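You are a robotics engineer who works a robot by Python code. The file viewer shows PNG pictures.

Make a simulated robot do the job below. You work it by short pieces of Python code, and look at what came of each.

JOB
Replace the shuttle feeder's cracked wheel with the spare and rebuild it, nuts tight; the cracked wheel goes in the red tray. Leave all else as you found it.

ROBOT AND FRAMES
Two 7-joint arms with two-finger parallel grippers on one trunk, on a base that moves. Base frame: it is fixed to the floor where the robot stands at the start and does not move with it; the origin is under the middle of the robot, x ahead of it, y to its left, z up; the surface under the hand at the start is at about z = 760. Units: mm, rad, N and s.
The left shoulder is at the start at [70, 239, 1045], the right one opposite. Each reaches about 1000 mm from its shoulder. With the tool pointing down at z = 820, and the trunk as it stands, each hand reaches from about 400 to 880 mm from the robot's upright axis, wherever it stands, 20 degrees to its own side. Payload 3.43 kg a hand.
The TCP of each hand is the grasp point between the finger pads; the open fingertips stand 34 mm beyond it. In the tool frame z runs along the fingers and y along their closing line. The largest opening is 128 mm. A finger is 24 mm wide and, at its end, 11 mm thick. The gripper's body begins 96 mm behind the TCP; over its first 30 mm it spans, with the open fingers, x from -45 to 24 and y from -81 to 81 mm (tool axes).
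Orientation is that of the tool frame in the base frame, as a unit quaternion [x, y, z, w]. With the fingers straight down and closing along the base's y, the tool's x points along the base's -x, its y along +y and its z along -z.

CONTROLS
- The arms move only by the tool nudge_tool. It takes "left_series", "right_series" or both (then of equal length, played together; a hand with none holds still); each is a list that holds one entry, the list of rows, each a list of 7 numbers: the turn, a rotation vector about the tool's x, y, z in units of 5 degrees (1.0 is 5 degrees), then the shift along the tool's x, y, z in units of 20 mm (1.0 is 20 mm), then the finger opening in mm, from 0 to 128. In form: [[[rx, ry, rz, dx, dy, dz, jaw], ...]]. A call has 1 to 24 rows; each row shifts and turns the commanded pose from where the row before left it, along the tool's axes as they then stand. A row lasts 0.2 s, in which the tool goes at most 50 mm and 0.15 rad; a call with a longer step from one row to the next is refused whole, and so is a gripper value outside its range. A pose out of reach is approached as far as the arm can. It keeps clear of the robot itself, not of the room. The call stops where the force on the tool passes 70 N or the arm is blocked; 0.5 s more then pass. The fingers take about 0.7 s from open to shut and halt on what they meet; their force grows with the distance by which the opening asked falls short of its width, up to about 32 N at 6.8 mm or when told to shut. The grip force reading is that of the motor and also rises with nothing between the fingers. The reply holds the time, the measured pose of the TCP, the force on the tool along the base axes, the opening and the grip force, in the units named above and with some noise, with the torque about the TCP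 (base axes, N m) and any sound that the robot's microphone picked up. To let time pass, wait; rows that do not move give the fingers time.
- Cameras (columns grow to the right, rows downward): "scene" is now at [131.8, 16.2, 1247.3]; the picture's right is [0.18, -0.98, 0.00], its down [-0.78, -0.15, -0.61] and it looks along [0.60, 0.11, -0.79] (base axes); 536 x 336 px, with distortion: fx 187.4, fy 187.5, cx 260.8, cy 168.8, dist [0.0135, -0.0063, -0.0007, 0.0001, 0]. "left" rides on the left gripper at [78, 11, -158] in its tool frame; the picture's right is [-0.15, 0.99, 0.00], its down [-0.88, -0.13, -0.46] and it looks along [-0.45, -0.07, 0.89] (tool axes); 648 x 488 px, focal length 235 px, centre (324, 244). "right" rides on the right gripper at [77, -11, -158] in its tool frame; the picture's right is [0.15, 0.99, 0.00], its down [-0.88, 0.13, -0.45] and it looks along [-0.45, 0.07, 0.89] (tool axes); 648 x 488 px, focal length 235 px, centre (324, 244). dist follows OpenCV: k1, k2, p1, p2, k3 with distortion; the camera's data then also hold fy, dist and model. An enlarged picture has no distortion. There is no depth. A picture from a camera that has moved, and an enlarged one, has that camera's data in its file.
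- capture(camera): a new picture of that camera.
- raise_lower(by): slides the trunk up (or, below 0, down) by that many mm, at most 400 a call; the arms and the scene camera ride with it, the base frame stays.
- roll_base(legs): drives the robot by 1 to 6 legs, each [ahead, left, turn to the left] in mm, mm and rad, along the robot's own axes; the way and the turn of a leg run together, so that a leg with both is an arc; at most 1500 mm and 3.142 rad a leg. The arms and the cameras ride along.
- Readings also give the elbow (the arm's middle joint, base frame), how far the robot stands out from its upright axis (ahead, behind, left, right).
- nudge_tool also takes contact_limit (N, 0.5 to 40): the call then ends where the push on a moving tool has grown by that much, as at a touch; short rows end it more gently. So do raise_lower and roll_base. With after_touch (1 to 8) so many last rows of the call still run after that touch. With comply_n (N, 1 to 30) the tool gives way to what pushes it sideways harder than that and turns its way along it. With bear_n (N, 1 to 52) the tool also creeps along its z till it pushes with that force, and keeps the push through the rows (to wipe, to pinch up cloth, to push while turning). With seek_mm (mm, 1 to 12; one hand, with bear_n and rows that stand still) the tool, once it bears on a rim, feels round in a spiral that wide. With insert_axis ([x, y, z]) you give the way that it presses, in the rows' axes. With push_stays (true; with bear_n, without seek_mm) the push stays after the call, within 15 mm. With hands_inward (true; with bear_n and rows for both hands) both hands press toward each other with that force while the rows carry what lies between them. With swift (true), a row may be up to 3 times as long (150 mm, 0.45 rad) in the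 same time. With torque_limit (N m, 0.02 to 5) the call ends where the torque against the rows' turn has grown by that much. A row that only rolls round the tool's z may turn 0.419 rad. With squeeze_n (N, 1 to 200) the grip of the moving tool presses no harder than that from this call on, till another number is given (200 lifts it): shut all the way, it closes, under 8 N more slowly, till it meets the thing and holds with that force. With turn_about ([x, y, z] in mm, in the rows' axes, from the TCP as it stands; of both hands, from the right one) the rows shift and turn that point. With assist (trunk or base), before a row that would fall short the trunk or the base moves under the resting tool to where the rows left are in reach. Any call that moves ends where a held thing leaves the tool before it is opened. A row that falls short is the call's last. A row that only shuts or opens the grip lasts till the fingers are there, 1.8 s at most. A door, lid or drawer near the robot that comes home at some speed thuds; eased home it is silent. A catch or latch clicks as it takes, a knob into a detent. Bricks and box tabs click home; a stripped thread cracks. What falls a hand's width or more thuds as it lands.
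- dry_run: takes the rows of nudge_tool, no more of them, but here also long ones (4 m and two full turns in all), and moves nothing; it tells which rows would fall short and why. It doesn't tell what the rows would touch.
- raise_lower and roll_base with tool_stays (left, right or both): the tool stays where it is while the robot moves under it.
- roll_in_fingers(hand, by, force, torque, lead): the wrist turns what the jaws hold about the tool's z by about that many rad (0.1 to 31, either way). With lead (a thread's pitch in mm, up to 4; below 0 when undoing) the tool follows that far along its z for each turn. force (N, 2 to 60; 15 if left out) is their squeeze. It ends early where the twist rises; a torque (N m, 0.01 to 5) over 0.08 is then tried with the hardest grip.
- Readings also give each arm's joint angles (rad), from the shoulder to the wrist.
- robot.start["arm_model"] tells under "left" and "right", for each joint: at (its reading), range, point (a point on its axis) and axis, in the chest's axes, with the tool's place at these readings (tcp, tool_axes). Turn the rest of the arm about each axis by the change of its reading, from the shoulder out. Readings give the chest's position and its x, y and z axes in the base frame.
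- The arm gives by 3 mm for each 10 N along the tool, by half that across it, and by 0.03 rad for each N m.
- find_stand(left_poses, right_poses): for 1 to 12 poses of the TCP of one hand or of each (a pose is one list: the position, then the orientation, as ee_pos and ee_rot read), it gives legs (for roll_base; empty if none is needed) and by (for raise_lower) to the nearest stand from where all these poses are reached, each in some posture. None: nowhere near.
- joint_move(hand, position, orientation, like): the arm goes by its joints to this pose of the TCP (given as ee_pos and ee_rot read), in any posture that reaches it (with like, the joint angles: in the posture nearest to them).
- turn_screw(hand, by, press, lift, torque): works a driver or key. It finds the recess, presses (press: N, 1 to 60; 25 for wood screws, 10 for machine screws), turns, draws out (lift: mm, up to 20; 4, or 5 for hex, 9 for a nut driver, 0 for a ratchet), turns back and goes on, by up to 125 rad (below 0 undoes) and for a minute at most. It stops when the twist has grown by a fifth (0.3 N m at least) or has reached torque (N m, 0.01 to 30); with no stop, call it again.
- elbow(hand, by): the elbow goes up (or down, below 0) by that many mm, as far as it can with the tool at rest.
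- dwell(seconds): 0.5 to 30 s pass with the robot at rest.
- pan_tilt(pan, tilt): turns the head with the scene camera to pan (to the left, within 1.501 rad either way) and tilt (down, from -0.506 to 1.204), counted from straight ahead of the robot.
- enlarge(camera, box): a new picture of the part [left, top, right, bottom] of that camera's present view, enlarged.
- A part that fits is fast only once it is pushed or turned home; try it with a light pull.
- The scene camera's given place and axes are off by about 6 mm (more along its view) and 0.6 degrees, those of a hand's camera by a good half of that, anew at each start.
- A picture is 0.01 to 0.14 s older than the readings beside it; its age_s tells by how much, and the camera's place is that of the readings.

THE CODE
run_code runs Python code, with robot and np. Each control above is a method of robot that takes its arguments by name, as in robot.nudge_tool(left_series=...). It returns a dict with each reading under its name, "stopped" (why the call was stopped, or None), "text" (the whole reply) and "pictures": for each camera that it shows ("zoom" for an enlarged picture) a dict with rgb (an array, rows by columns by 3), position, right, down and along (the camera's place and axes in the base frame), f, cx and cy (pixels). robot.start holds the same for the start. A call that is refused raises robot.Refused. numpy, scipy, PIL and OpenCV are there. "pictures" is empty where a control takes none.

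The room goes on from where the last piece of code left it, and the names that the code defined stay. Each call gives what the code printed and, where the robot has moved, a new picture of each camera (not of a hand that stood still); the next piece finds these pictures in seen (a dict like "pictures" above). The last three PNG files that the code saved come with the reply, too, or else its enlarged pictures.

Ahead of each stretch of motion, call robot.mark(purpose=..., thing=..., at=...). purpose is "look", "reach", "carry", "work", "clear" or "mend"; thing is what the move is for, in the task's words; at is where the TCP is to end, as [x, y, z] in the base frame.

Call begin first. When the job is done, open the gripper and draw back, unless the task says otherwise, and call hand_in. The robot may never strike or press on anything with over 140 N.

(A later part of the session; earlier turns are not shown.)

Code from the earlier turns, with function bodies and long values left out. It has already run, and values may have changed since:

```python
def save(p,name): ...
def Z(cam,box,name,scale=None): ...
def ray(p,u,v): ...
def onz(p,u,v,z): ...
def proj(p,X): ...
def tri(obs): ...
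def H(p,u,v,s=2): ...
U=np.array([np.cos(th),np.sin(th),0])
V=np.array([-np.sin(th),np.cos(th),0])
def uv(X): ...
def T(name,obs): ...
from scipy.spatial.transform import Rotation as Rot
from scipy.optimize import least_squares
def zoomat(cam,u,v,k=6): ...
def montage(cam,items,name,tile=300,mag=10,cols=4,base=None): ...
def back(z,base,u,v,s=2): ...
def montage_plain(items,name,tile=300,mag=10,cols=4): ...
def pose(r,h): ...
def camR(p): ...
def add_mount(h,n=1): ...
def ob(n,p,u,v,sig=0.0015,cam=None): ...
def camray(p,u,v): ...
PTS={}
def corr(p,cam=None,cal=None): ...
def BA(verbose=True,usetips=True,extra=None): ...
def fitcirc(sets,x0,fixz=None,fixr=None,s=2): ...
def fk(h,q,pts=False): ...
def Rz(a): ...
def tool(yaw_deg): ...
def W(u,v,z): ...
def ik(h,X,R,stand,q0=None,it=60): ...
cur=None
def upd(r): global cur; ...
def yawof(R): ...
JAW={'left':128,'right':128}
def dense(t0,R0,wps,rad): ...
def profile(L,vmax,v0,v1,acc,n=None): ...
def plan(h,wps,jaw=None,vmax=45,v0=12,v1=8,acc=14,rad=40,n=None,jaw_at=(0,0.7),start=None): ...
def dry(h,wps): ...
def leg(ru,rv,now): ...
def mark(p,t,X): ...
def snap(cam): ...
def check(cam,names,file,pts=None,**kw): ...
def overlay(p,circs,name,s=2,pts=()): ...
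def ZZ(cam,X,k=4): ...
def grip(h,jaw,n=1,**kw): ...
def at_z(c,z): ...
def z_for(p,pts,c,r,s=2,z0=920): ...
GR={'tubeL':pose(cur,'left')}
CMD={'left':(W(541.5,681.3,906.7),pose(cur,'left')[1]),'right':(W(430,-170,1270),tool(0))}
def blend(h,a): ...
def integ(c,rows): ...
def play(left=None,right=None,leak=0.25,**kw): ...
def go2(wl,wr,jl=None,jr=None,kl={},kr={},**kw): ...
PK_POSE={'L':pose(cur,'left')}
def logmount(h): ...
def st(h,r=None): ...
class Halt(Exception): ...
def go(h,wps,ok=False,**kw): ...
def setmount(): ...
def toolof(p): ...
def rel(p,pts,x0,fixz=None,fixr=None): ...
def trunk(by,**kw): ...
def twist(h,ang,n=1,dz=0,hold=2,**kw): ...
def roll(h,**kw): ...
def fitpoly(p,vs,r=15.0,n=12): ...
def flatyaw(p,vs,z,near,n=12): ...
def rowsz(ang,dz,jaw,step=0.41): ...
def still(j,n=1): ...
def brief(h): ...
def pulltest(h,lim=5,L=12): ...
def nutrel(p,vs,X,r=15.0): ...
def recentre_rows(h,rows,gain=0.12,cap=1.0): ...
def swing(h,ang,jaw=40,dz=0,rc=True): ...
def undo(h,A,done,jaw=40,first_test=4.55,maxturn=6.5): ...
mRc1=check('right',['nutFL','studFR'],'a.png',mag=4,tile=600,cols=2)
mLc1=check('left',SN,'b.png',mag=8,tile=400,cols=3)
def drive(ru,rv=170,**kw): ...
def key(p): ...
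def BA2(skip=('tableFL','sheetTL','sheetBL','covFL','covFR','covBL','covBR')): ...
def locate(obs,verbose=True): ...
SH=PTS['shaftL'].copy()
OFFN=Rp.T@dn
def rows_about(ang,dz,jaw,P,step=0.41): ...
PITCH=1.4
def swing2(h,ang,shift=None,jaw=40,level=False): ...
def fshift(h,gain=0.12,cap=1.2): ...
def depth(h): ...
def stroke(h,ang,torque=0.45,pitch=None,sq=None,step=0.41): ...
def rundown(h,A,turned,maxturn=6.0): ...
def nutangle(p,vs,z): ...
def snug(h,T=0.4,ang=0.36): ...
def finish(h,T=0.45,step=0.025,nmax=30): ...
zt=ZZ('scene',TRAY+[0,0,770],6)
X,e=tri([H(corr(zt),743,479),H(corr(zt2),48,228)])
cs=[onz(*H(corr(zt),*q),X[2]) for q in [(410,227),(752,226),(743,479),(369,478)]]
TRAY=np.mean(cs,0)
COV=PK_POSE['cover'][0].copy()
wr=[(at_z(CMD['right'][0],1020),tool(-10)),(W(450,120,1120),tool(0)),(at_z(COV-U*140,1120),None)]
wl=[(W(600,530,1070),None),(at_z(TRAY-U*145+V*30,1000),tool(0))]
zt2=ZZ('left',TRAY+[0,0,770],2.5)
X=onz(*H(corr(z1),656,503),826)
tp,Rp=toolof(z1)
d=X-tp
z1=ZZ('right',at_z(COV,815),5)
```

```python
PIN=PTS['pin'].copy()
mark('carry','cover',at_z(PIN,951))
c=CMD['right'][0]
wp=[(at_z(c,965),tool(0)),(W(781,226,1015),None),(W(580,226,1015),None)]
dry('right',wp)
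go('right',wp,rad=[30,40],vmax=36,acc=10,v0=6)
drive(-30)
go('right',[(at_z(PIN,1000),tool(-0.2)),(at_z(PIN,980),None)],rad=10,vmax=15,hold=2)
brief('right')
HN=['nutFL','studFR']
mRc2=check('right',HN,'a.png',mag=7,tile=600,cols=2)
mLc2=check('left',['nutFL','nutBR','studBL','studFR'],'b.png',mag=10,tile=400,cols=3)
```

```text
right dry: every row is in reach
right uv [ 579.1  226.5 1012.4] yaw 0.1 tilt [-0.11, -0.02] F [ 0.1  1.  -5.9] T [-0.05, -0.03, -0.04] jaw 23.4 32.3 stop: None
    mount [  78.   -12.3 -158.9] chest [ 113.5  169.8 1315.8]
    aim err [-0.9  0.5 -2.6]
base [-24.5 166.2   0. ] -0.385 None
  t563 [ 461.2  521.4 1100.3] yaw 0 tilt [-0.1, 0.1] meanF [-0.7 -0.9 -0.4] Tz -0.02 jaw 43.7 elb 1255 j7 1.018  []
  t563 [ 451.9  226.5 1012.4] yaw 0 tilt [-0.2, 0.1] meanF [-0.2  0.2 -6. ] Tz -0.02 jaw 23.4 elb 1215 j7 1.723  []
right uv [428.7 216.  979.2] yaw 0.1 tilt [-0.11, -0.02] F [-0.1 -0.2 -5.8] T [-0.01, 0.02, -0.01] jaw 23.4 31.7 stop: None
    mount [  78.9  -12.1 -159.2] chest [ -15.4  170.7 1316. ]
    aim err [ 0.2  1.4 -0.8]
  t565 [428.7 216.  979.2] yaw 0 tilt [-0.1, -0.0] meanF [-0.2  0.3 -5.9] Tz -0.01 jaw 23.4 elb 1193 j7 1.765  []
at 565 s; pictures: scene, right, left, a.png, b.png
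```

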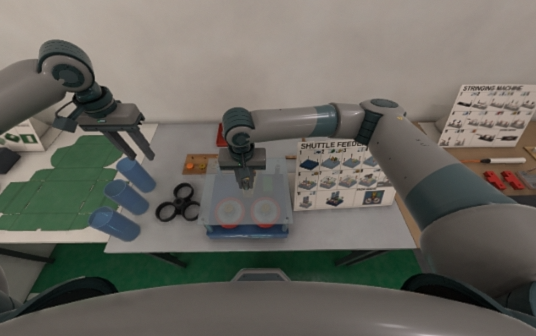

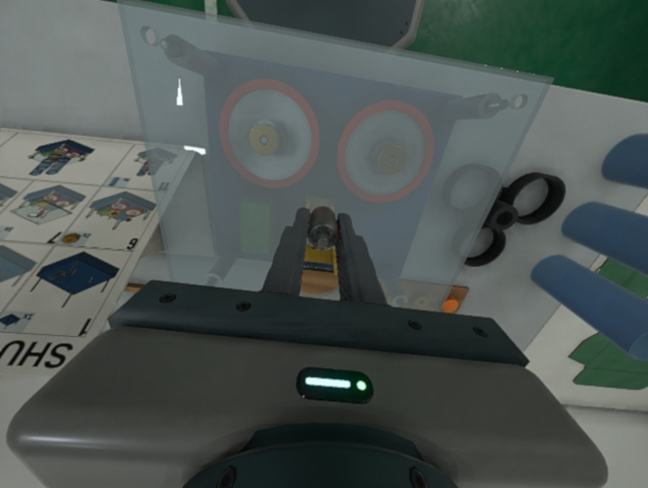

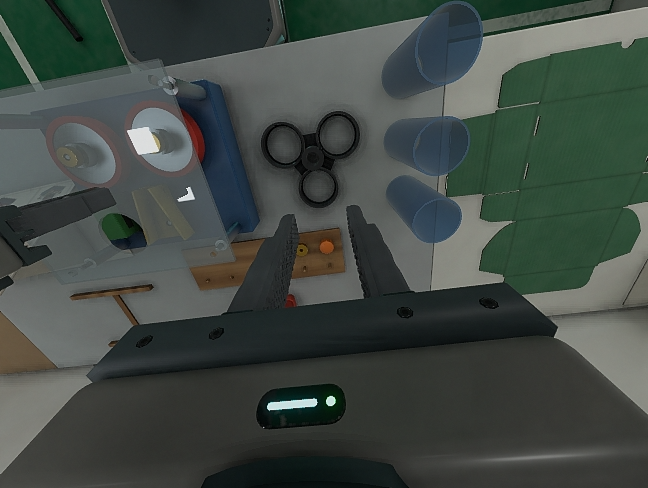

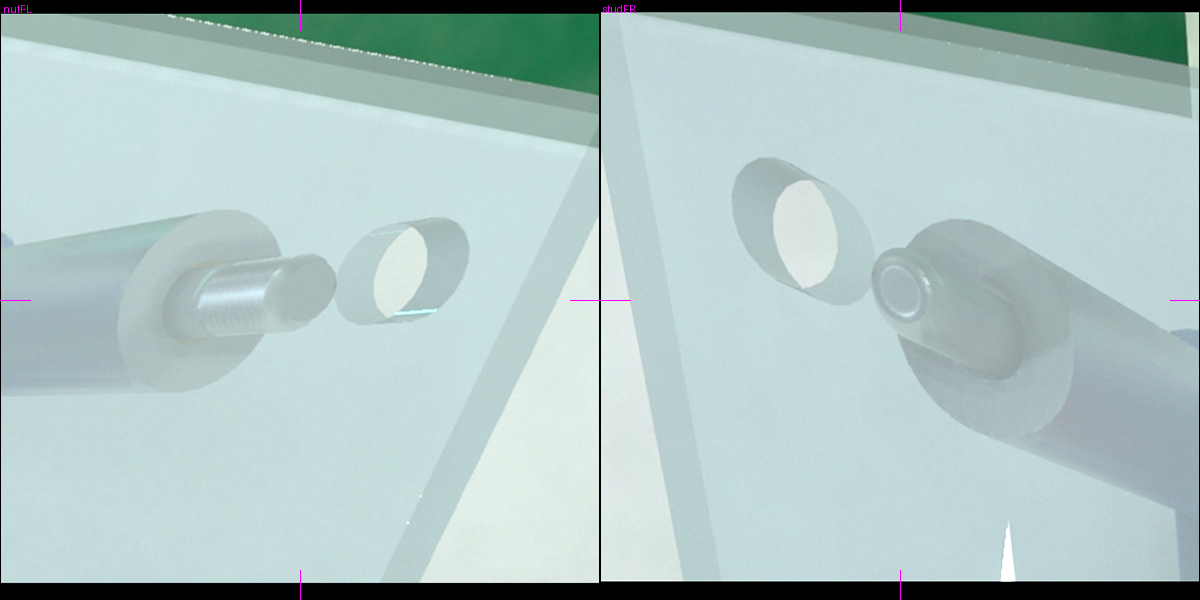

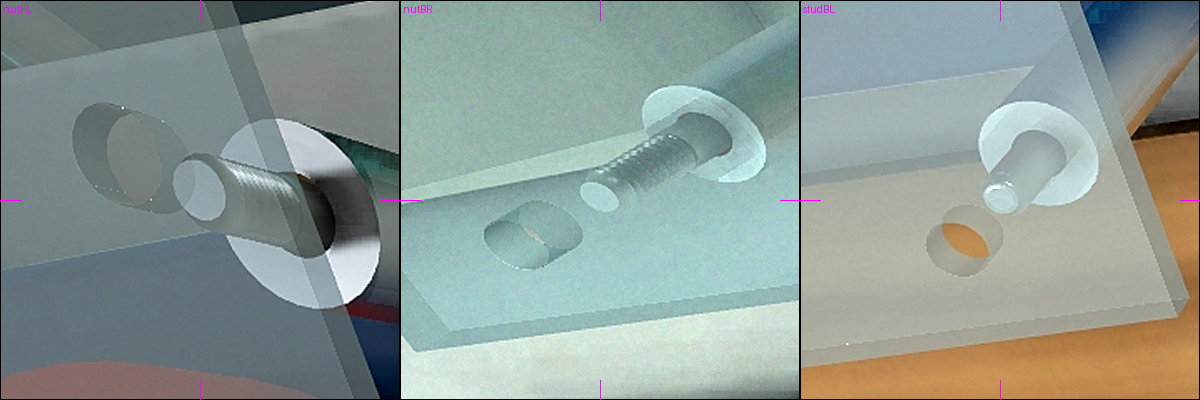

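```python
def coverpose(Rs,Ls,z0):
    obs=[]
    for S in (Rs,Ls):
        fx=locate([(n,p,*st_) for n,p,st_,ho in S])
        obs+=[(n,ray(corr(fx(p)),*ho)) for n,p,st_,ho in S]
    c0=at_z(PTS['pin'],0)
    def f(x,det=False):
        Q=Rot.from_rotvec(x[3:6]); out=[]
        for n,(o,d) in obs:
            X=c0+Q.apply(at_z(PTS[n],0)-c0)+x[:3]; out.append(np.cross(X-o,d)/0.2)
        if det: return [round(float(np.linalg.norm(a))*0.2,2) for a in out]
        return np.concatenate(out+[x[3:5]/0.005])
    x=least_squares(f,[0,0,z0,0,0,0],x_scale=[1,1,1,.005,.005,.005]).x
    print('cover offset',np.round(uv(x[:3]),2).tolist(),'rot about u,v,z deg',np.round(np.degrees(uv(x[3:])),2).tolist(),'res',f(x,True)); return x
xc=coverpose([('nutFL',mRc2['nutFL'],(309,288),(401,271)),('studFR',mRc2['studFR'],(899,289),(805,233))],
 [('nutFL',mLc2['nutFL'],(199,190),(135,158)),('nutBR',mLc2['nutBR'],(600,197),(533,235)),('studBL',mLc2['studBL'],(998,198),(965,240))],934)
print('reference, just after lift-off:')
xr=coverpose([('nutFL',mRc1['nutFL'],(303,309),(357,309)),('studFR',mRc1['studFR'],(902,312),(840,284))],
 [('nutFL',mLc1['nutFL'],(203,205),(154,200)),('nutBR',mLc1['nutBR'],(602,202),(548,242)),('studBL',mLc1['studBL'],(1002,204),(971,249))],936)
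```

```text
locate shift [ 1.  -0.2 -0.3] rot [-0.01, -0.01, -0.04] res [0.09, 0.06]
locate shift [ 0.7 -0.2 -0.6] rot [-0.04, 0.02, 0.0] res [0.21, 0.2, 0.29]
cover offset [-0.93, 1.55, 933.37] rot about u,v,z deg [-0.1, -0.16, 0.17] res [0.18, 0.19, 0.2, 0.21, 0.14]
reference, just after lift-off:
locate shift [-0.8 -0.2 -0.5] rot [-0.01, 0.01, -0.04] res [0.06, 0.08]
locate shift [-0.4 -0.4 -0.4] rot [0.0, 0.01, 0.0] res [0.02, 0.01, 0.04]
cover offset [0.64, 0.69, 935.4] rot about u,v,z deg [-0.03, -0.18, 0.01] res [0.12, 0.26, 0.23, 0.2, 0.26]
at 565 s; pictures: none, as the robot has not moved
```

```python
import inspect
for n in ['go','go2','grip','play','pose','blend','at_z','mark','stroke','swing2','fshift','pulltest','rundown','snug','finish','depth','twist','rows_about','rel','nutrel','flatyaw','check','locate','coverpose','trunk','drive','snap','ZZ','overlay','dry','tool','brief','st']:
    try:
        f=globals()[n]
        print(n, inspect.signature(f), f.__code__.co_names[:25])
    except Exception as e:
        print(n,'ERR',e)
print(CMD, JAW)
print(xc)
print({k:(np.round(uv(v[0]),1) if isinstance(v,tuple) else v) for k,v in PK_POSE.items()})
print({k:(np.round(uv(v[0]),1) if isinstance(v,tuple) else v) for k,v in GR.items()})
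```

```text
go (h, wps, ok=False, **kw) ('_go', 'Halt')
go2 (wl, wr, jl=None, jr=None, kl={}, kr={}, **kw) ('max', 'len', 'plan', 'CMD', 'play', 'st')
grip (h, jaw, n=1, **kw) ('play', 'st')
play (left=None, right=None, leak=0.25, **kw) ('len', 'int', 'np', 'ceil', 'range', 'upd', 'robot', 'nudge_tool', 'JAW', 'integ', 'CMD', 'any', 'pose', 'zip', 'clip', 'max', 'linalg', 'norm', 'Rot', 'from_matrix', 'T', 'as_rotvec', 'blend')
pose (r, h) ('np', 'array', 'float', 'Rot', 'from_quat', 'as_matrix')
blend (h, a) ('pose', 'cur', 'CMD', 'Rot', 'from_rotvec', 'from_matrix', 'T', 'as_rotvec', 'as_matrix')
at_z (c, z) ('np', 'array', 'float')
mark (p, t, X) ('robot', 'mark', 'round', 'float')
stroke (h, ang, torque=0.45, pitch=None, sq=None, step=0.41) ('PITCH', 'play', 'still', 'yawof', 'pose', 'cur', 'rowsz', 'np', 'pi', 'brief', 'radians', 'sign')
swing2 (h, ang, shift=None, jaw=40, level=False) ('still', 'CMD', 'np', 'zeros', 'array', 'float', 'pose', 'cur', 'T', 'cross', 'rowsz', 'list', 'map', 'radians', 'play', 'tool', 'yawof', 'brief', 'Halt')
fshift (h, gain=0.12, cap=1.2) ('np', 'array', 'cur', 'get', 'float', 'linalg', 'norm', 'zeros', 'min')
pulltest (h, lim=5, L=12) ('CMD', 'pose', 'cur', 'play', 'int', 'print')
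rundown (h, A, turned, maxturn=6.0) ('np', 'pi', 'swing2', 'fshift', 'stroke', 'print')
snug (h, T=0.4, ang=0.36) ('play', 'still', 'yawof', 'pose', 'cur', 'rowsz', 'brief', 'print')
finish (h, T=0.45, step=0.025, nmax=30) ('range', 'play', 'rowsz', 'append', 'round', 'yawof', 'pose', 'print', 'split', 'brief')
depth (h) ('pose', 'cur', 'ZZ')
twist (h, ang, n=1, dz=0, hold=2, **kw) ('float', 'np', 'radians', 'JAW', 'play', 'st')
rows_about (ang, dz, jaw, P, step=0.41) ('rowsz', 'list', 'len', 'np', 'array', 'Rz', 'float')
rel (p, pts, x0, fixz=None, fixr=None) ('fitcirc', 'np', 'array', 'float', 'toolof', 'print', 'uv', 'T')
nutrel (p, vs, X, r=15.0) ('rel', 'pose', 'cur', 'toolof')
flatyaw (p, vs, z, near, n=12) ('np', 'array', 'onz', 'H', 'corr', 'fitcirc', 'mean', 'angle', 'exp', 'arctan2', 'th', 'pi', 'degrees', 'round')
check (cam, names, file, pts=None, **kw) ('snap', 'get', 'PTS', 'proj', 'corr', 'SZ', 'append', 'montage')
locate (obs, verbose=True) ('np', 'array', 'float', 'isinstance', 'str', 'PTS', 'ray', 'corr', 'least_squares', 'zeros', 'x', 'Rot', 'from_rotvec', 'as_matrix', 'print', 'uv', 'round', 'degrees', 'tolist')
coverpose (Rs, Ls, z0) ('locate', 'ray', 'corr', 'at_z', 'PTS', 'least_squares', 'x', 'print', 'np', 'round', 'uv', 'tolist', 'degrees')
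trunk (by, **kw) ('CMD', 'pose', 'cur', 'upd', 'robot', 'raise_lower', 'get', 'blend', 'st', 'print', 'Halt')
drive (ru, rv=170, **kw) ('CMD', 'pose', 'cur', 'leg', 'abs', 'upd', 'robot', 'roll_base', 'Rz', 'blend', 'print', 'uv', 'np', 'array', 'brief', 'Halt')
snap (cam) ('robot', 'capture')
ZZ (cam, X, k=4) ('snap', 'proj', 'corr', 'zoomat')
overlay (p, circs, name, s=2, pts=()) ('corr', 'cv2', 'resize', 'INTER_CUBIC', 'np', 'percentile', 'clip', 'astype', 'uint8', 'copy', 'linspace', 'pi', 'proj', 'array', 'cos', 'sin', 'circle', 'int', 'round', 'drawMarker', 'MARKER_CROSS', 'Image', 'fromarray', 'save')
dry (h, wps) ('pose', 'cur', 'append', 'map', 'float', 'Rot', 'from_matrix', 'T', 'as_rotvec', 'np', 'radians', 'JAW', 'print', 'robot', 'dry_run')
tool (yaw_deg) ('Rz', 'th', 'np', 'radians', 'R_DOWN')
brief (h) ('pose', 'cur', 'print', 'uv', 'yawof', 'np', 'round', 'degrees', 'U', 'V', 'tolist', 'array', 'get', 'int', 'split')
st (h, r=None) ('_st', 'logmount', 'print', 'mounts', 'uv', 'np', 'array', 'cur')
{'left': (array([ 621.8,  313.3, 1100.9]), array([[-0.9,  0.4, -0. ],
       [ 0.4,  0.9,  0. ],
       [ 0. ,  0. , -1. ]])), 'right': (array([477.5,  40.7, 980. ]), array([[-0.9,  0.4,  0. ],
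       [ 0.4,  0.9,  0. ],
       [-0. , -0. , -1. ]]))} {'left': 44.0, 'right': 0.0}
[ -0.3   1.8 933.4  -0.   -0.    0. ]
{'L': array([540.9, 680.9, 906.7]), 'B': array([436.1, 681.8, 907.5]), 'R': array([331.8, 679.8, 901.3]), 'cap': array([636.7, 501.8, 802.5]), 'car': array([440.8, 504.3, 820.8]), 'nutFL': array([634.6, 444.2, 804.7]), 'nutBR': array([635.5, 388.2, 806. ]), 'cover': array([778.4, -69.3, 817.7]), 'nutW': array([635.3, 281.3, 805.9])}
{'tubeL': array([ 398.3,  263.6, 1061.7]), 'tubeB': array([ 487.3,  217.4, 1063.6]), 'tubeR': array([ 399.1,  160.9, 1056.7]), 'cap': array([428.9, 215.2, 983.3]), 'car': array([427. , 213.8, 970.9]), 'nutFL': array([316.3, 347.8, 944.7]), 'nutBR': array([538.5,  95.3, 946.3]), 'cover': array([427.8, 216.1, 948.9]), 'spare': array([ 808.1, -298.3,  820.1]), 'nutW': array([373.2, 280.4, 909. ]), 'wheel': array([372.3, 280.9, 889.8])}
at 565 s; pictures: none, as the robot has not moved
```

```python
c,R=CMD['right']
c2=c+0.9*U-1.5*V
R2=Rz(np.radians(-0.17))@R
mark('carry','cover',at_z(c2,950))
r=go('right',[(at_z(c2,974),R2),(at_z(c2,944),R2)],rad=2,vmax=15,contact_limit=8,ok=True)
brief('right')
print(cur['text'] if 'text' in cur else '')
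```

```text
right uv [429.8 214.6 949.6] yaw -0.4 tilt [0.0, 0.0] F [ 0.1 -0.6 -4.5] T [-0.27, -0.18, -0.06] jaw 23.4 32.3 stop: stopped in row 4 (right hand): the force on the tool changed by as much as was asked; the commanded pose now lies on the row's line, as far along as the tool got
    ["stopped in row 4 (right hand): the force on the tool changed by as much as was asked; the commanded pose now lies on the row's line, as far along as the tool got"]
    mount [  77.8  -13.  -158.4] chest [ -15.3  170.7 1315.9]
    aim err [0.4 1.5 5.6]
  t567 [429.8 214.6 949.6] yaw -0 tilt [0.0, 0.0] meanF [ 0.1 -0.6 -4.5] Tz -0.06 jaw 23.4 elb 1173 j7 1.752 stopped in row 4 (right hand): the force on the tool changed by as much as was asked; the commanded pose now lies on the row's line, as far along as the tool got []
t: 567.0
left_ee_pos: [621.4, 313.6, 1100.4]
left_ee_rot: [0.187, 0.982, 0.0, 0.0]
left_ft_force: [-0.1, -0.2, 0.3]
left_wrist_torque: [0.03, -0.02, 0.01]
left_gripper_width: 43.7
left_finger_force: 0.0
left_joint angles: [1.232, 1.121, -1.079, 2.173, 1.552, -1.805, 1.018]
left_elbow: [529.4, 628.9, 1256.6]
right_ee_pos: [478.7, 40.2, 949.6]
right_ee_rot: [0.192, 0.981, 0.0, 0.0]
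right_ft_force: [-0.1, -0.6, -4.5]
right_wrist_torque: [-0.27, -0.18, -0.06]
right_gripper_width: 23.4
right_finger_force: 32.3
right_joint angles: [1.239, 0.197, -1.571, 1.953, 1.239, -1.628, 1.752]
right_elbow: [374.8, -285.1, 1173.8]
right joints allow a turn about the tool's z of: [1.396, -4.712]
trunk travel left (down, up): [-793.0, 147.0]
robot x, y, heading: [38.8, 163.5, -0.385]
stands out: [552.0, 299.0, 695.0, 351.0]
chest position: [49.0, 164.2, 1315.9]
chest axes: [[0.9278, -0.3731, -0.0042], [0.3731, 0.9278, -0.0016], [0.0045, 0.0, 1.0]]
head pan, tilt: [-0.002, 0.949]
stopped in row 4 (right hand): the force on the tool changed by as much as was asked; the commanded pose now lies on the row's line, as far along as the tool got
at 567 s; pictures: scene, right
```

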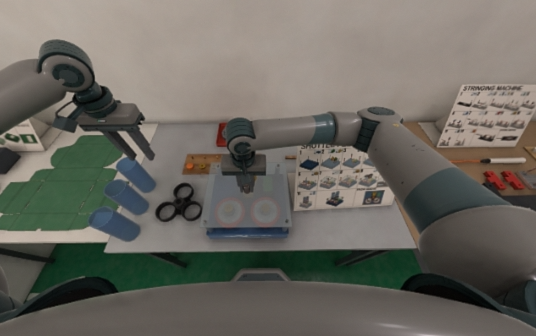

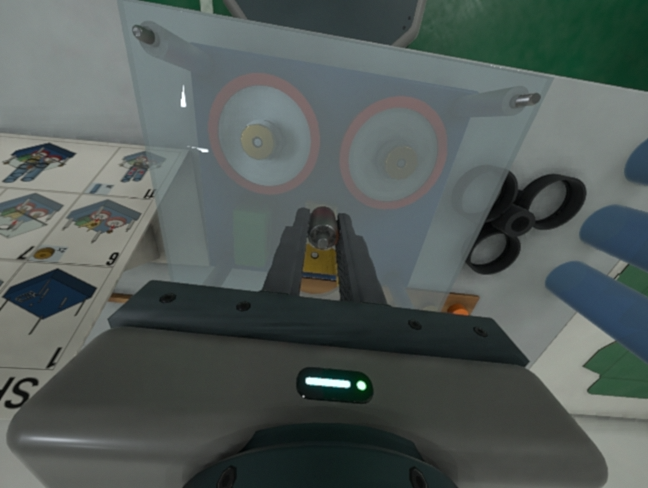

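```python
m=check('right',['nutFL','studFR'],'a.png',mag=8)
m2=check('scene',['nutFL','studFR','studBL','nutBR'],'b.png',mag=12)
m3=check('left',['nutFL','studFR','studBL','nutBR'],'c.png',mag=8)
```

```text
at 567 s; pictures: a.png, b.png, c.png
```

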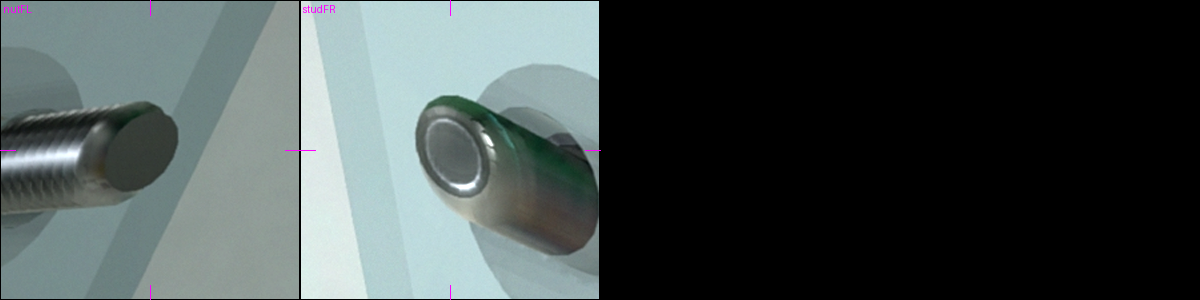

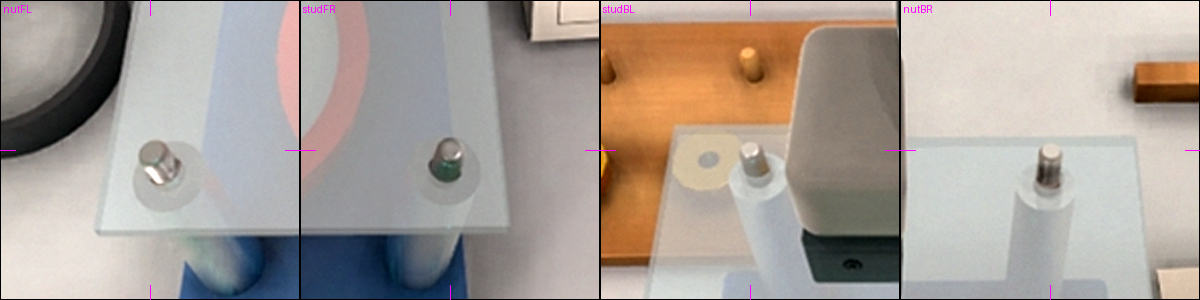

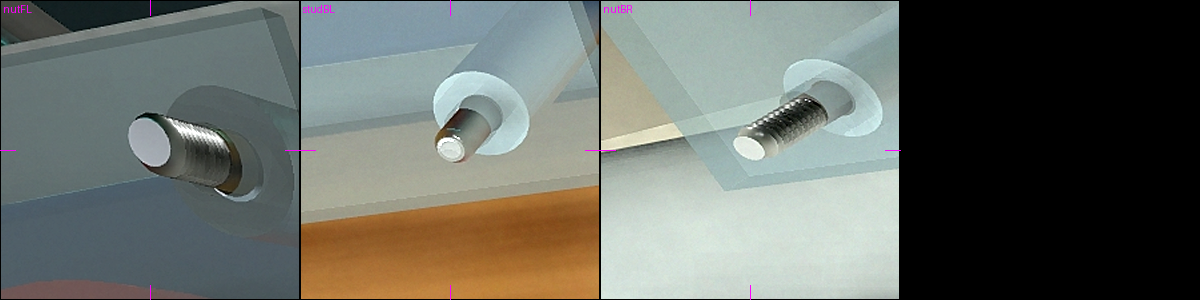

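```python
c,R=CMD['right']
mark('clear','cover',at_z(c,1075))
play(right=[[0,0,0,0,0,0.04,0],[0,0,0,0,0,0,46]])
brief('right')
trunk(125)
brief('left');brief('right')
XN=PK_POSE['nutFL'][0]
mark('reach','cover nut',at_z(XN,832))
go2([(at_z(XN,900),tool(0)),(at_z(XN,832),tool(0))],[(W(430,-170,1270),tool(0))],jl=44,jr=46)
p=ZZ('left',at_z(XN,778),5)
overlay(p,[(at_z(XN,778),15)],'a.png')
```

```text
t568 [429.4 214.2 948.4] yaw -0 tilt [0.0, 0.0] meanF [ 0.2 -0.6 -0.4] Tz -0.03 jaw 45.8 elb 1173 j7 1.749  []
left uv [ 461.3  521.4 1222.7] yaw 0.2 tilt [0.0, 0.0] F [-0.4 -0.1 -0.4] T [0.03, -0.01, 0.02] jaw 43.7 0.0 stop: None
    mount [  77.8   12.4 -160.5] chest [ -16.1  170.2 1442.2]
right uv [ 430.1  213.7 1074.4] yaw -0.4 tilt [0.0, 0.0] F [-0.6 -0.  -0.6] T [0.01, -0.03, 0.01] jaw 45.8 0.1 stop: None
    mount [  78.4  -12.4 -158.1] chest [ -16.1  170.2 1442.2]
[-918.0, 22.0]
  t570 [ 461.3  521.4 1222.7] yaw 0 tilt [0.0, 0.0] meanF [-0.4 -0.1 -0.4] Tz 0.02 jaw 43.7 elb 1383 j7 1.016  []
  t570 [ 430.1  213.7 1074.4] yaw -0 tilt [0.0, 0.0] meanF [-0.6 -0.  -0.6] Tz 0.01 jaw 45.8 elb 1300 j7 1.749  []
left uv [633.6 442.1 832.7] yaw 0.2 tilt [-0.02, 0.11] F [ 0.4 -0.3  0.3] T [0.0, 0.01, -0.02] jaw 43.7 0.1 stop: None
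    mount [  78.1   11.9 -160.3] chest [ -15.4  168.3 1441.2]
right uv [ 430.7 -168.8 1270.5] yaw 0.1 tilt [0.09, 0.13] F [ 0.4 -0.7 -0.3] T [-0.02, -0.03, 0.01] jaw 45.8 0.1 stop: None
    mount [  77.7  -13.7 -159. ] chest [ -15.4  168.3 1441.2]
Traceback (most recent call last):
  File "code98", line 11, in <module>
    overlay(p,[(at_z(XN,778),15)],'a.png')
    ~~~~~~~^^^^^^^^^^^^^^^^^^^^^^^^^^^^^^^
  File "code19", line 6, in overlay
    u,v=(proj(q,np.array(c[:3])+c[3]*np.array([np.cos(a),np.sin(a),0]))+0.5)*s-0.5
                ~~~~~~~~^^^^^^^
ValueError: setting an array element with a sequence. The requested array has an inhomogeneous shape after 1 dimensions. The detected shape was (2,) + inhomogeneous part.
at 574 s; pictures: scene, right, left, 736_zoom.png
```

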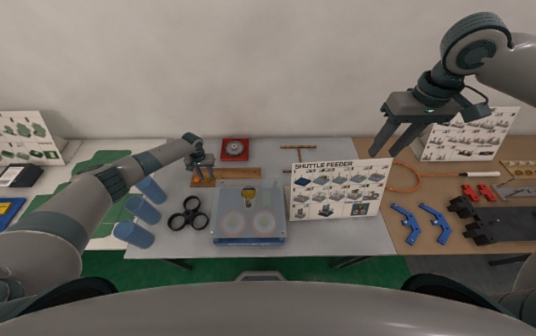

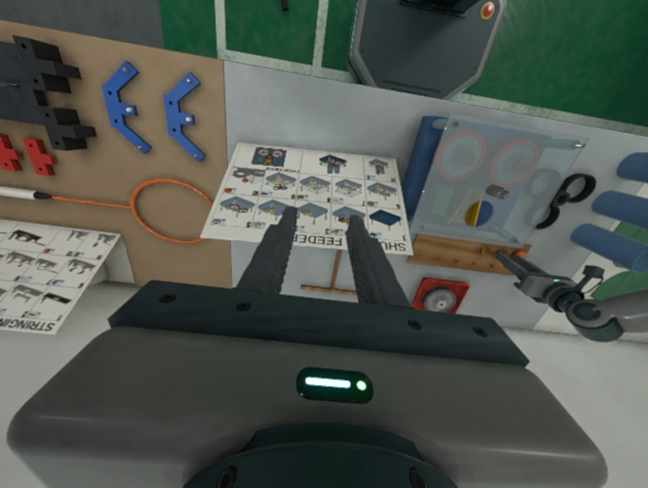

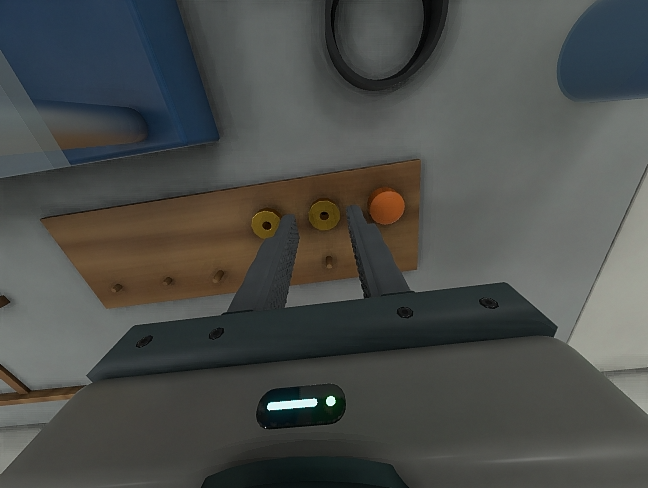

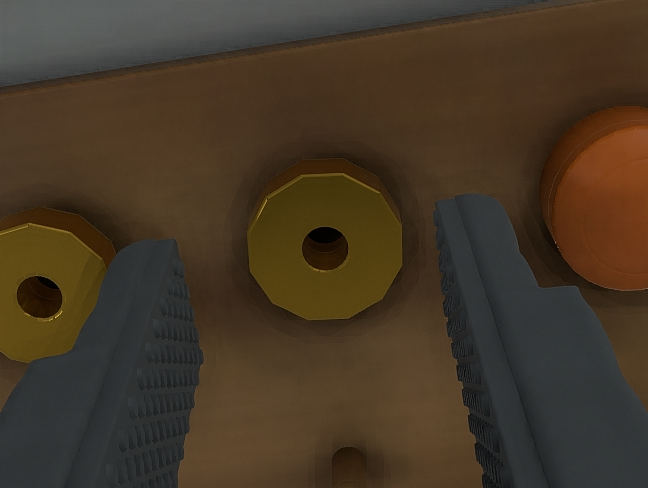

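```python
p=ZZ('left',at_z(XN,778),6)
overlay(p,[list(at_z(XN,778))+[15]],'a.png')
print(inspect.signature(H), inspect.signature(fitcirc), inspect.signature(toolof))
```

```text
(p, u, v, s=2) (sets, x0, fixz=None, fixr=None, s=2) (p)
at 574 s; pictures: a.png
```

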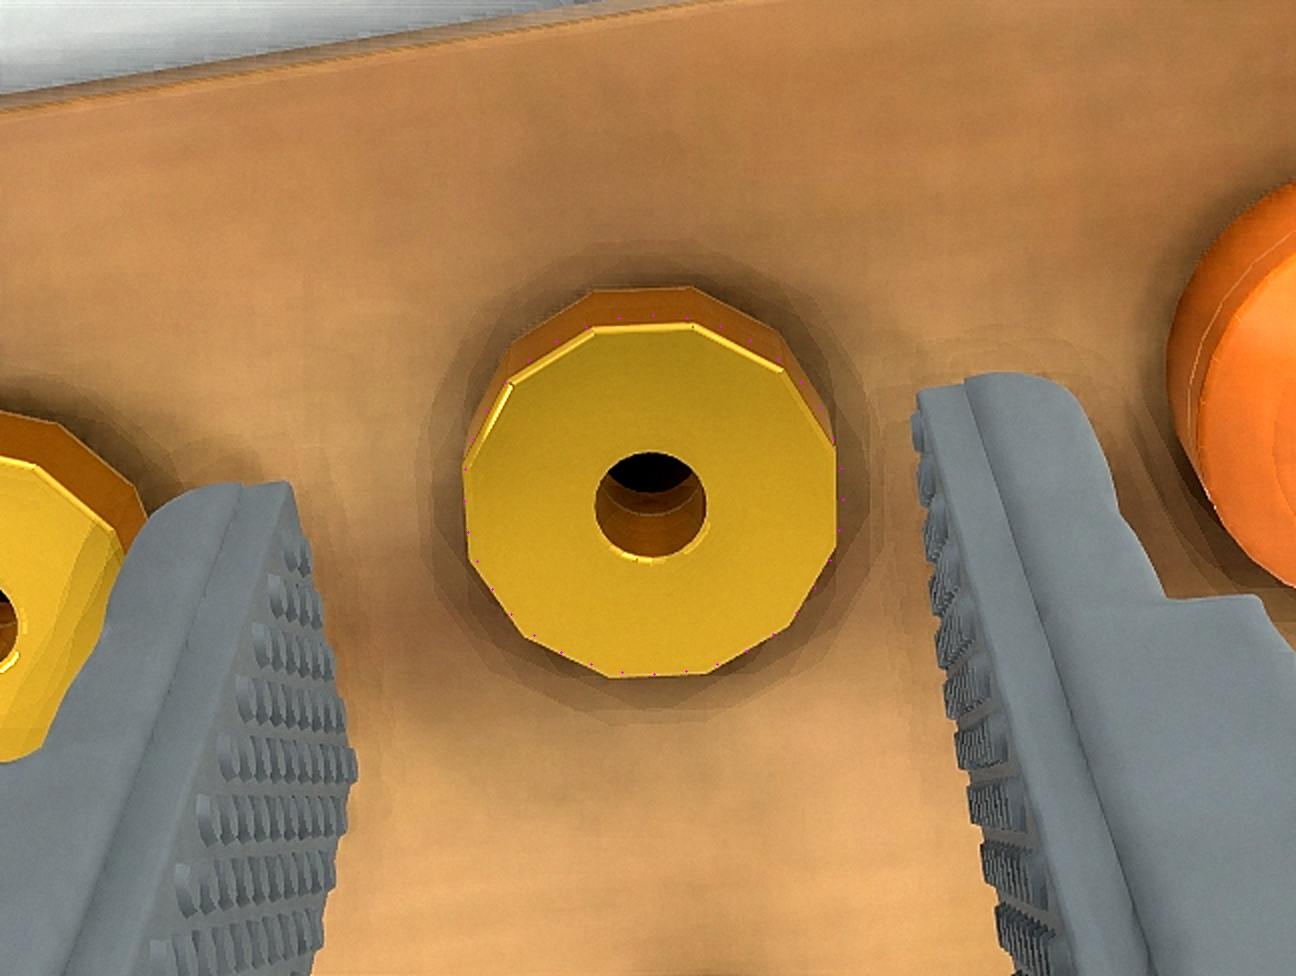

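```python
vs=[(592,326),(693,322),(783,369),(835,448),(836,543),(795,621),(709,674),(612,678),(524,636),(470,561),(463,468),(509,381)]
out=nutrel(p,vs,at_z(XN,778))
print(out)
print(flatyaw(p,vs,778,0))
print(rel(p,vs,list(at_z(XN,778))+[15],fixr=15))
```

```text
fit [634.1 444.1 780.6] r 15.0 res 0.13 tool at [633.4 442.2 833.4] in tool [-0.9  1.9 52.9]
fit [634.5 444.1 779.5] r 15.1 res 0.13 tool at [633.4 442.2 833.4] in tool [-1.3  1.8 54. ]
(array([753.9, 177.6, 779.5,  15.1]), array([  1.8,   1.4, -54. ]))
-5.513201193480505
fit [634.1 444.1 780.6] r 15.0 res 0.13 tool at [633.4 442.2 833.4] in tool [-0.9  1.9 52.9]
(array([753.5, 177.8, 780.6,  15. ]), array([  1.5,   1.6, -52.9]))
at 574 s; pictures: none, as the robot has not moved
```

```python
c,R=CMD['left']
tgt=c+np.array([1.6,1.5,-28.2])
mark('reach','cover nut',tgt)
go('left',[(tgt+np.array([0,0,14]),tool(-5.7)),(tgt,tool(-5.7))],rad=4,vmax=50)
grip('left',0,squeeze_n=20)
brief('left')
p=ZZ('left',at_z(XN,779),6)
overlay(p,[list(at_z(XN,779))+[15]],'a.png')
```

```text
left uv [634.6 444.6 805.2] yaw -5.6 tilt [-0.37, 0.18] F [ 0.9 -0.2 -0.3] T [0.01, 0.01, 0.02] jaw 43.7 0.0 stop: None
    mount [  78.6   11.7 -158.7] chest [ -15.4  168.2 1441.2]
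    aim err [-0.7 -1.1  1.2]
left uv [634.2 444.2 804.7] yaw -5.8 tilt [-0.24, 0.08] F [ 0.1  0.8 -0.3] T [0.03, -0.01, 0.0] jaw 28.1 18.9 stop: None
    mount [  78.3   11.9 -159. ] chest [ -15.4  168.3 1441.1]
  t576 [634.2 444.2 804.7] yaw -6 tilt [-0.2, 0.1] meanF [ 0.   0.3 -0. ] Tz 0.0 jaw 28.1 elb 1184 j7 0.44  []
at 576 s; pictures: scene, left, a.png
```

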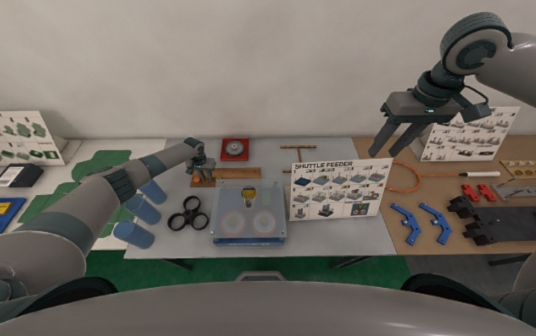

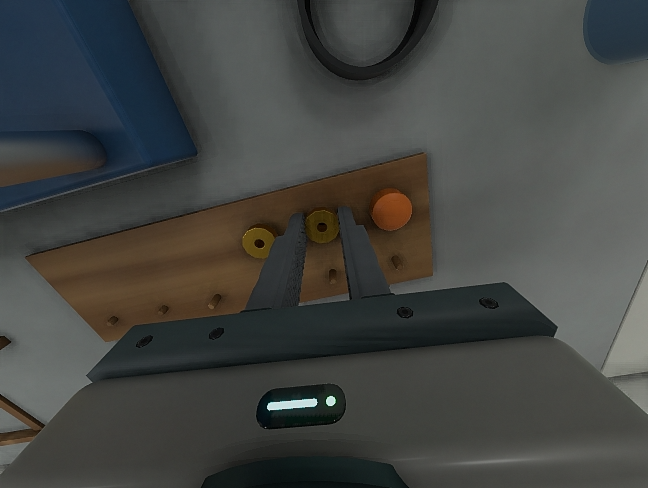

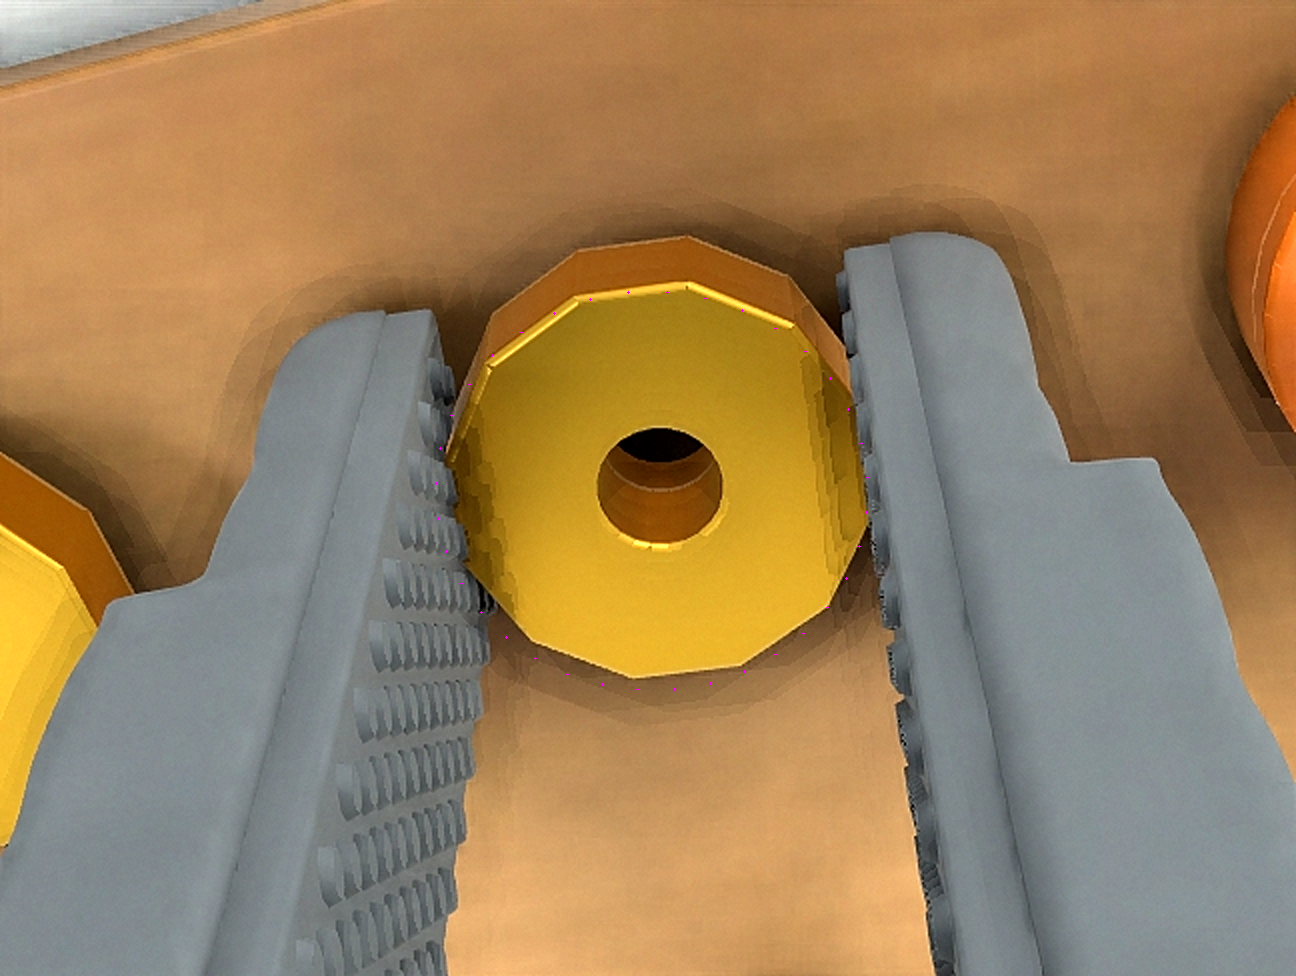

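```python
print(OFFN, PITCH)
S=PTS['nutFL']
c,R=CMD['left']
dry('left',[(at_z(c,985),tool(0)),(at_z(S,985),tool(66)),(at_z(S,946),tool(66)),(at_z(S,946),tool(-40)),(at_z(S,946),tool(-144))])
```

```text
[-1.3  0.4 26.3] 1.4
left dry: every row is in reach
at 576 s; pictures: scene
```

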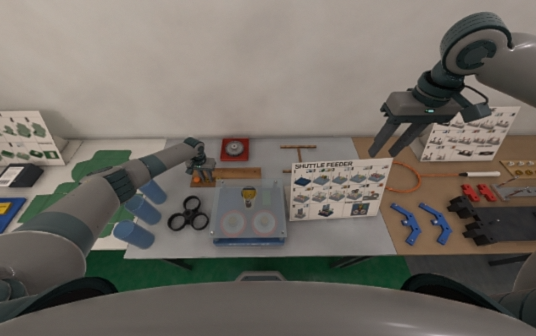

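```python
S=PTS['nutFL']
c,R=CMD['left']
mark('carry','cover nut',at_z(S,946))
go('left',[(at_z(c,990),tool(0)),(at_z(S,1000),tool(64)),(at_z(S,968),tool(64))],rad=50)
tp,Rp=pose(cur,'left')
p=depth('left'); overlay(p,[list(tp+Rp@[0,0,25])+[15]],'a.png')
m=check('left',list(PTS.keys()),'b.png',mag=8)
print(list(m.keys()))
```

```text
left uv [316.7 349.1 967. ] yaw 63.8 tilt [0.16, -0.01] F [0.3 0.3 0.2] T [-0.01, -0.01, -0.05] jaw 28.1 19.1 stop: None
    mount [  77.1   12.9 -159.5] chest [ -16.1  166.8 1441.5]
    aim err [ 1.6  0.2 -1. ]
['boardBL', 'boardBR', 'boardFL', 'nutFL', 'peg1', 'peg6', 'studBL', 'tableFL', 'covBL', 'covFL', 'pin', 'shaftL', 'shaftR']
at 580 s; pictures: scene, left, a.png, b.png
```

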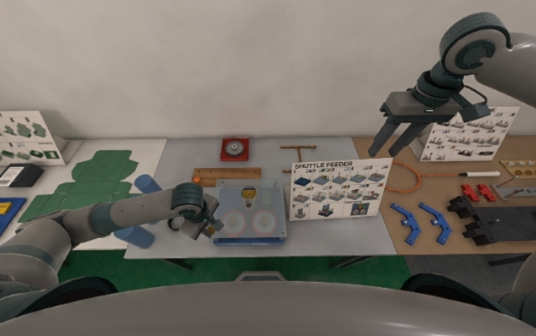

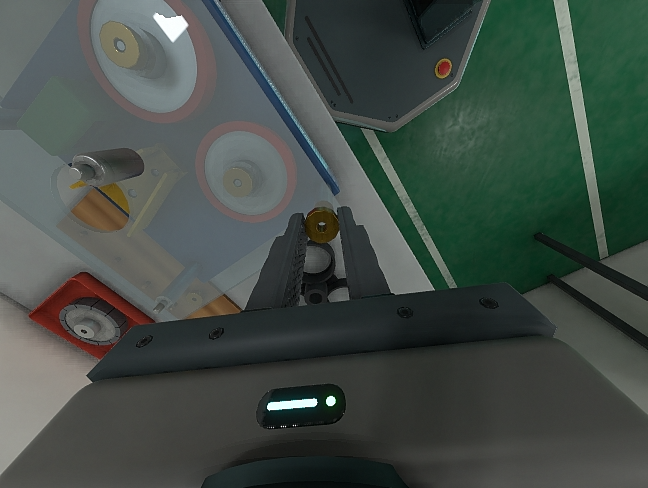

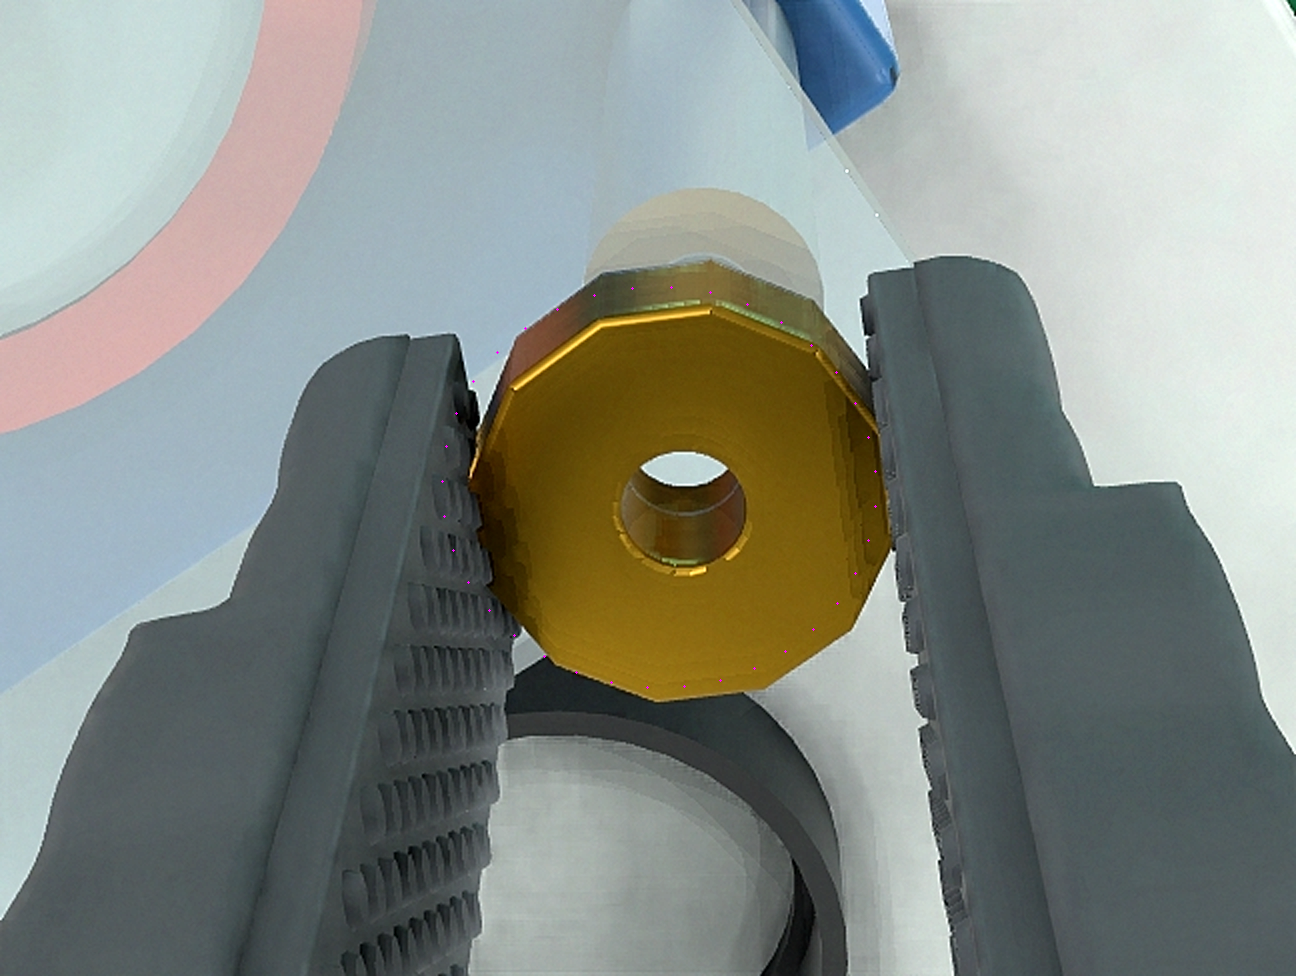

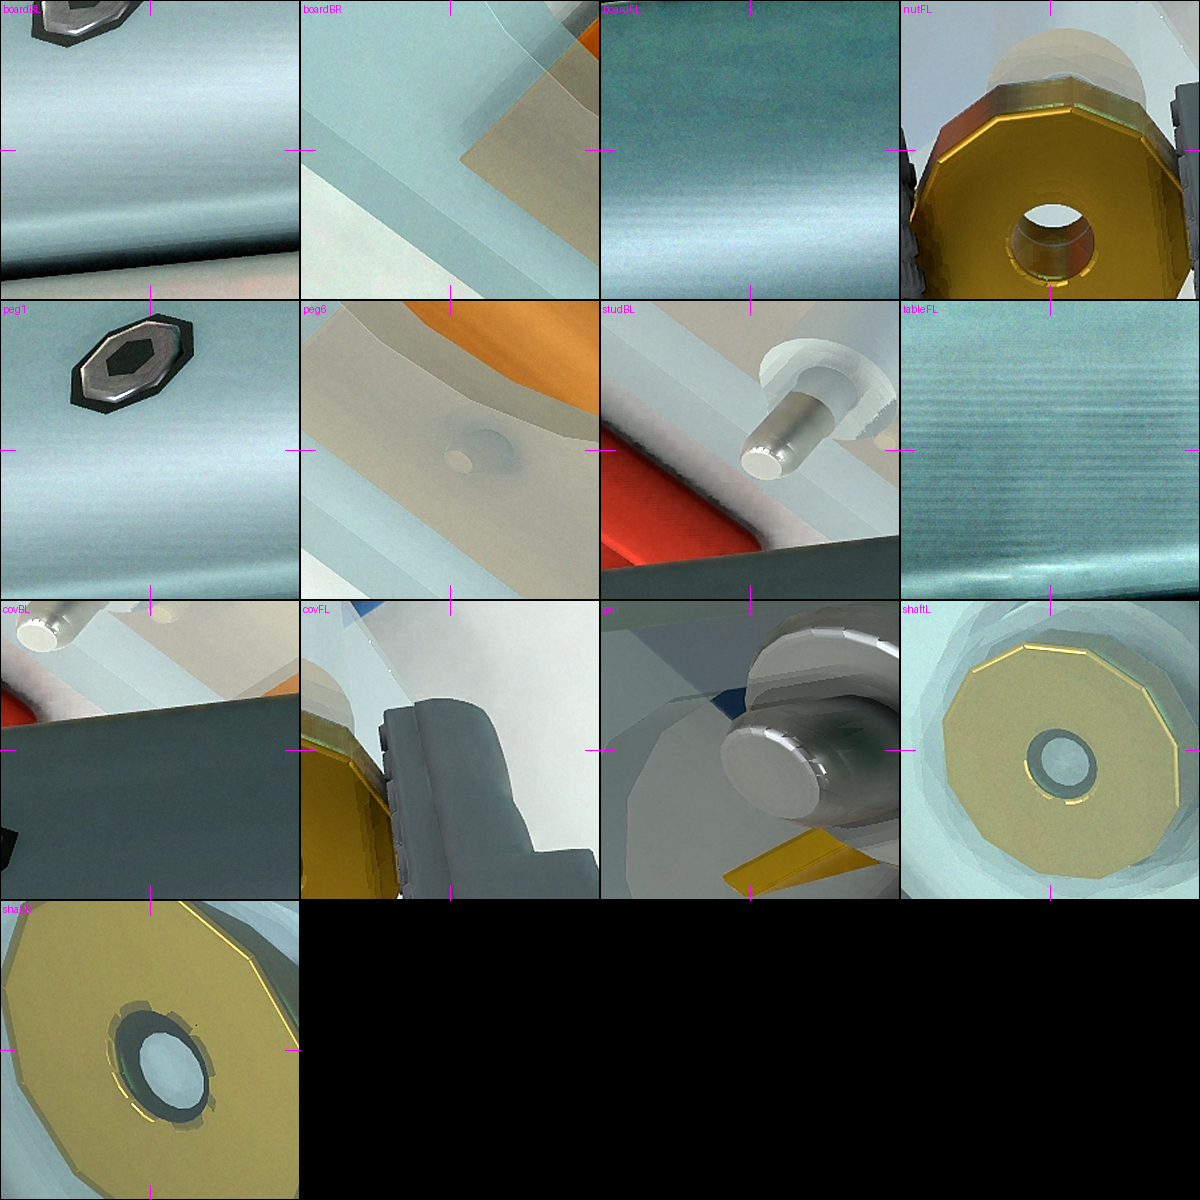

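```python
fix=locate([('studBL',m['studBL'],762,464),('pin',m['pin'],770,773),('shaftL',m['shaftL'],1065,762),('shaftR',m['shaftR'],172,1070)])
vs=[(598,320),(712,305),(818,350),(852,630),(763,689),(657,702),(554,665),(470,480),(512,387)]
x,d=rel(p,vs,list(tp+Rp@[0,0,25])+[15],fixr=15)
OFFN=toolof(p)[1].T@d
x2,d2=rel(fix(p),vs,list(tp+Rp@[0,0,25])+[15],fixr=15)
print('nut - stud',uv(x2[:3]-S), 'OFFN',OFFN)
fix2=locate([('studBL',m['studBL'],762,464),('shaftL',m['shaftL'],1065,762),('shaftR',m['shaftR'],172,1070)])
x3,d3=rel(fix2(p),vs,list(tp+Rp@[0,0,25])+[15],fixr=15)
print('nut - stud',uv(x3[:3]-S))
print(uv(CMD['left'][0]))
```

```text
locate shift [ 0.7 -2.2 -0.8] rot [-0.04, 0.03, -0.02] res [0.13, 0.23, 0.29, 0.22]
fit [316.1 351.2 941.9] r 15.0 res 0.17 tool at [315.9 350.7 967.1] in tool [-0.4  0.  25.2]
fit [316.8 348.9 940.9] r 15.0 res 0.17 tool at [316.5 348.4 966.2] in tool [-0.4  0.  25.2]
nut - stud [ 1.7 -0.  20.2] OFFN [-0.4  0.  25.2]
locate shift [ 0.8 -2.  -0.7] rot [-0.04, 0.06, -0.02] res [0.2, 0.2, 0.17]
fit [316.8 349.  941. ] r 15.0 res 0.17 tool at [316.6 348.5 966.3] in tool [-0.5  0.  25.3]
nut - stud [ 1.7  0.1 20.3]
[315.5 348.9 967.7]
at 580 s; pictures: none, as the robot has not moved
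```

```python
c,R=CMD['left']
c2=c-1.6*U
go('left',[(at_z(c2,962),R),(at_z(c2,946),R)],rad=1,vmax=3,v0=3,v1=2,contact_limit=4,ok=True)
play(left=still(0,2),leak=0); brief('left')
```

```text
left uv [313.9 350.  960.4] yaw 63.8 tilt [0.16, -0.01] F [-0.9 -1.1  1. ] T [0.02, 0.02, 0.03] jaw 28.1 18.8 stop: stopped in row 4 (left hand): the force on the tool changed by as much as was asked; the commanded pose now lies on the row's line, as far along as the tool got
    ["stopped in row 4 (left hand): the force on the tool changed by as much as was asked; the commanded pose now lies on the row's line, as far along as the tool got"]
    mount [  78.    13.1 -159.1] chest [ -16.   166.6 1441.4]
    aim err [ 0.   1.1 14.4]
  t582 [313.8 350.2 960.4] yaw 64 tilt [0.2, -0.0] meanF [-0.1 -0.6  0.7] Tz 0.01 jaw 28.1 elb 1162 j7 2.531  []
at 582 s; pictures: scene, left
```

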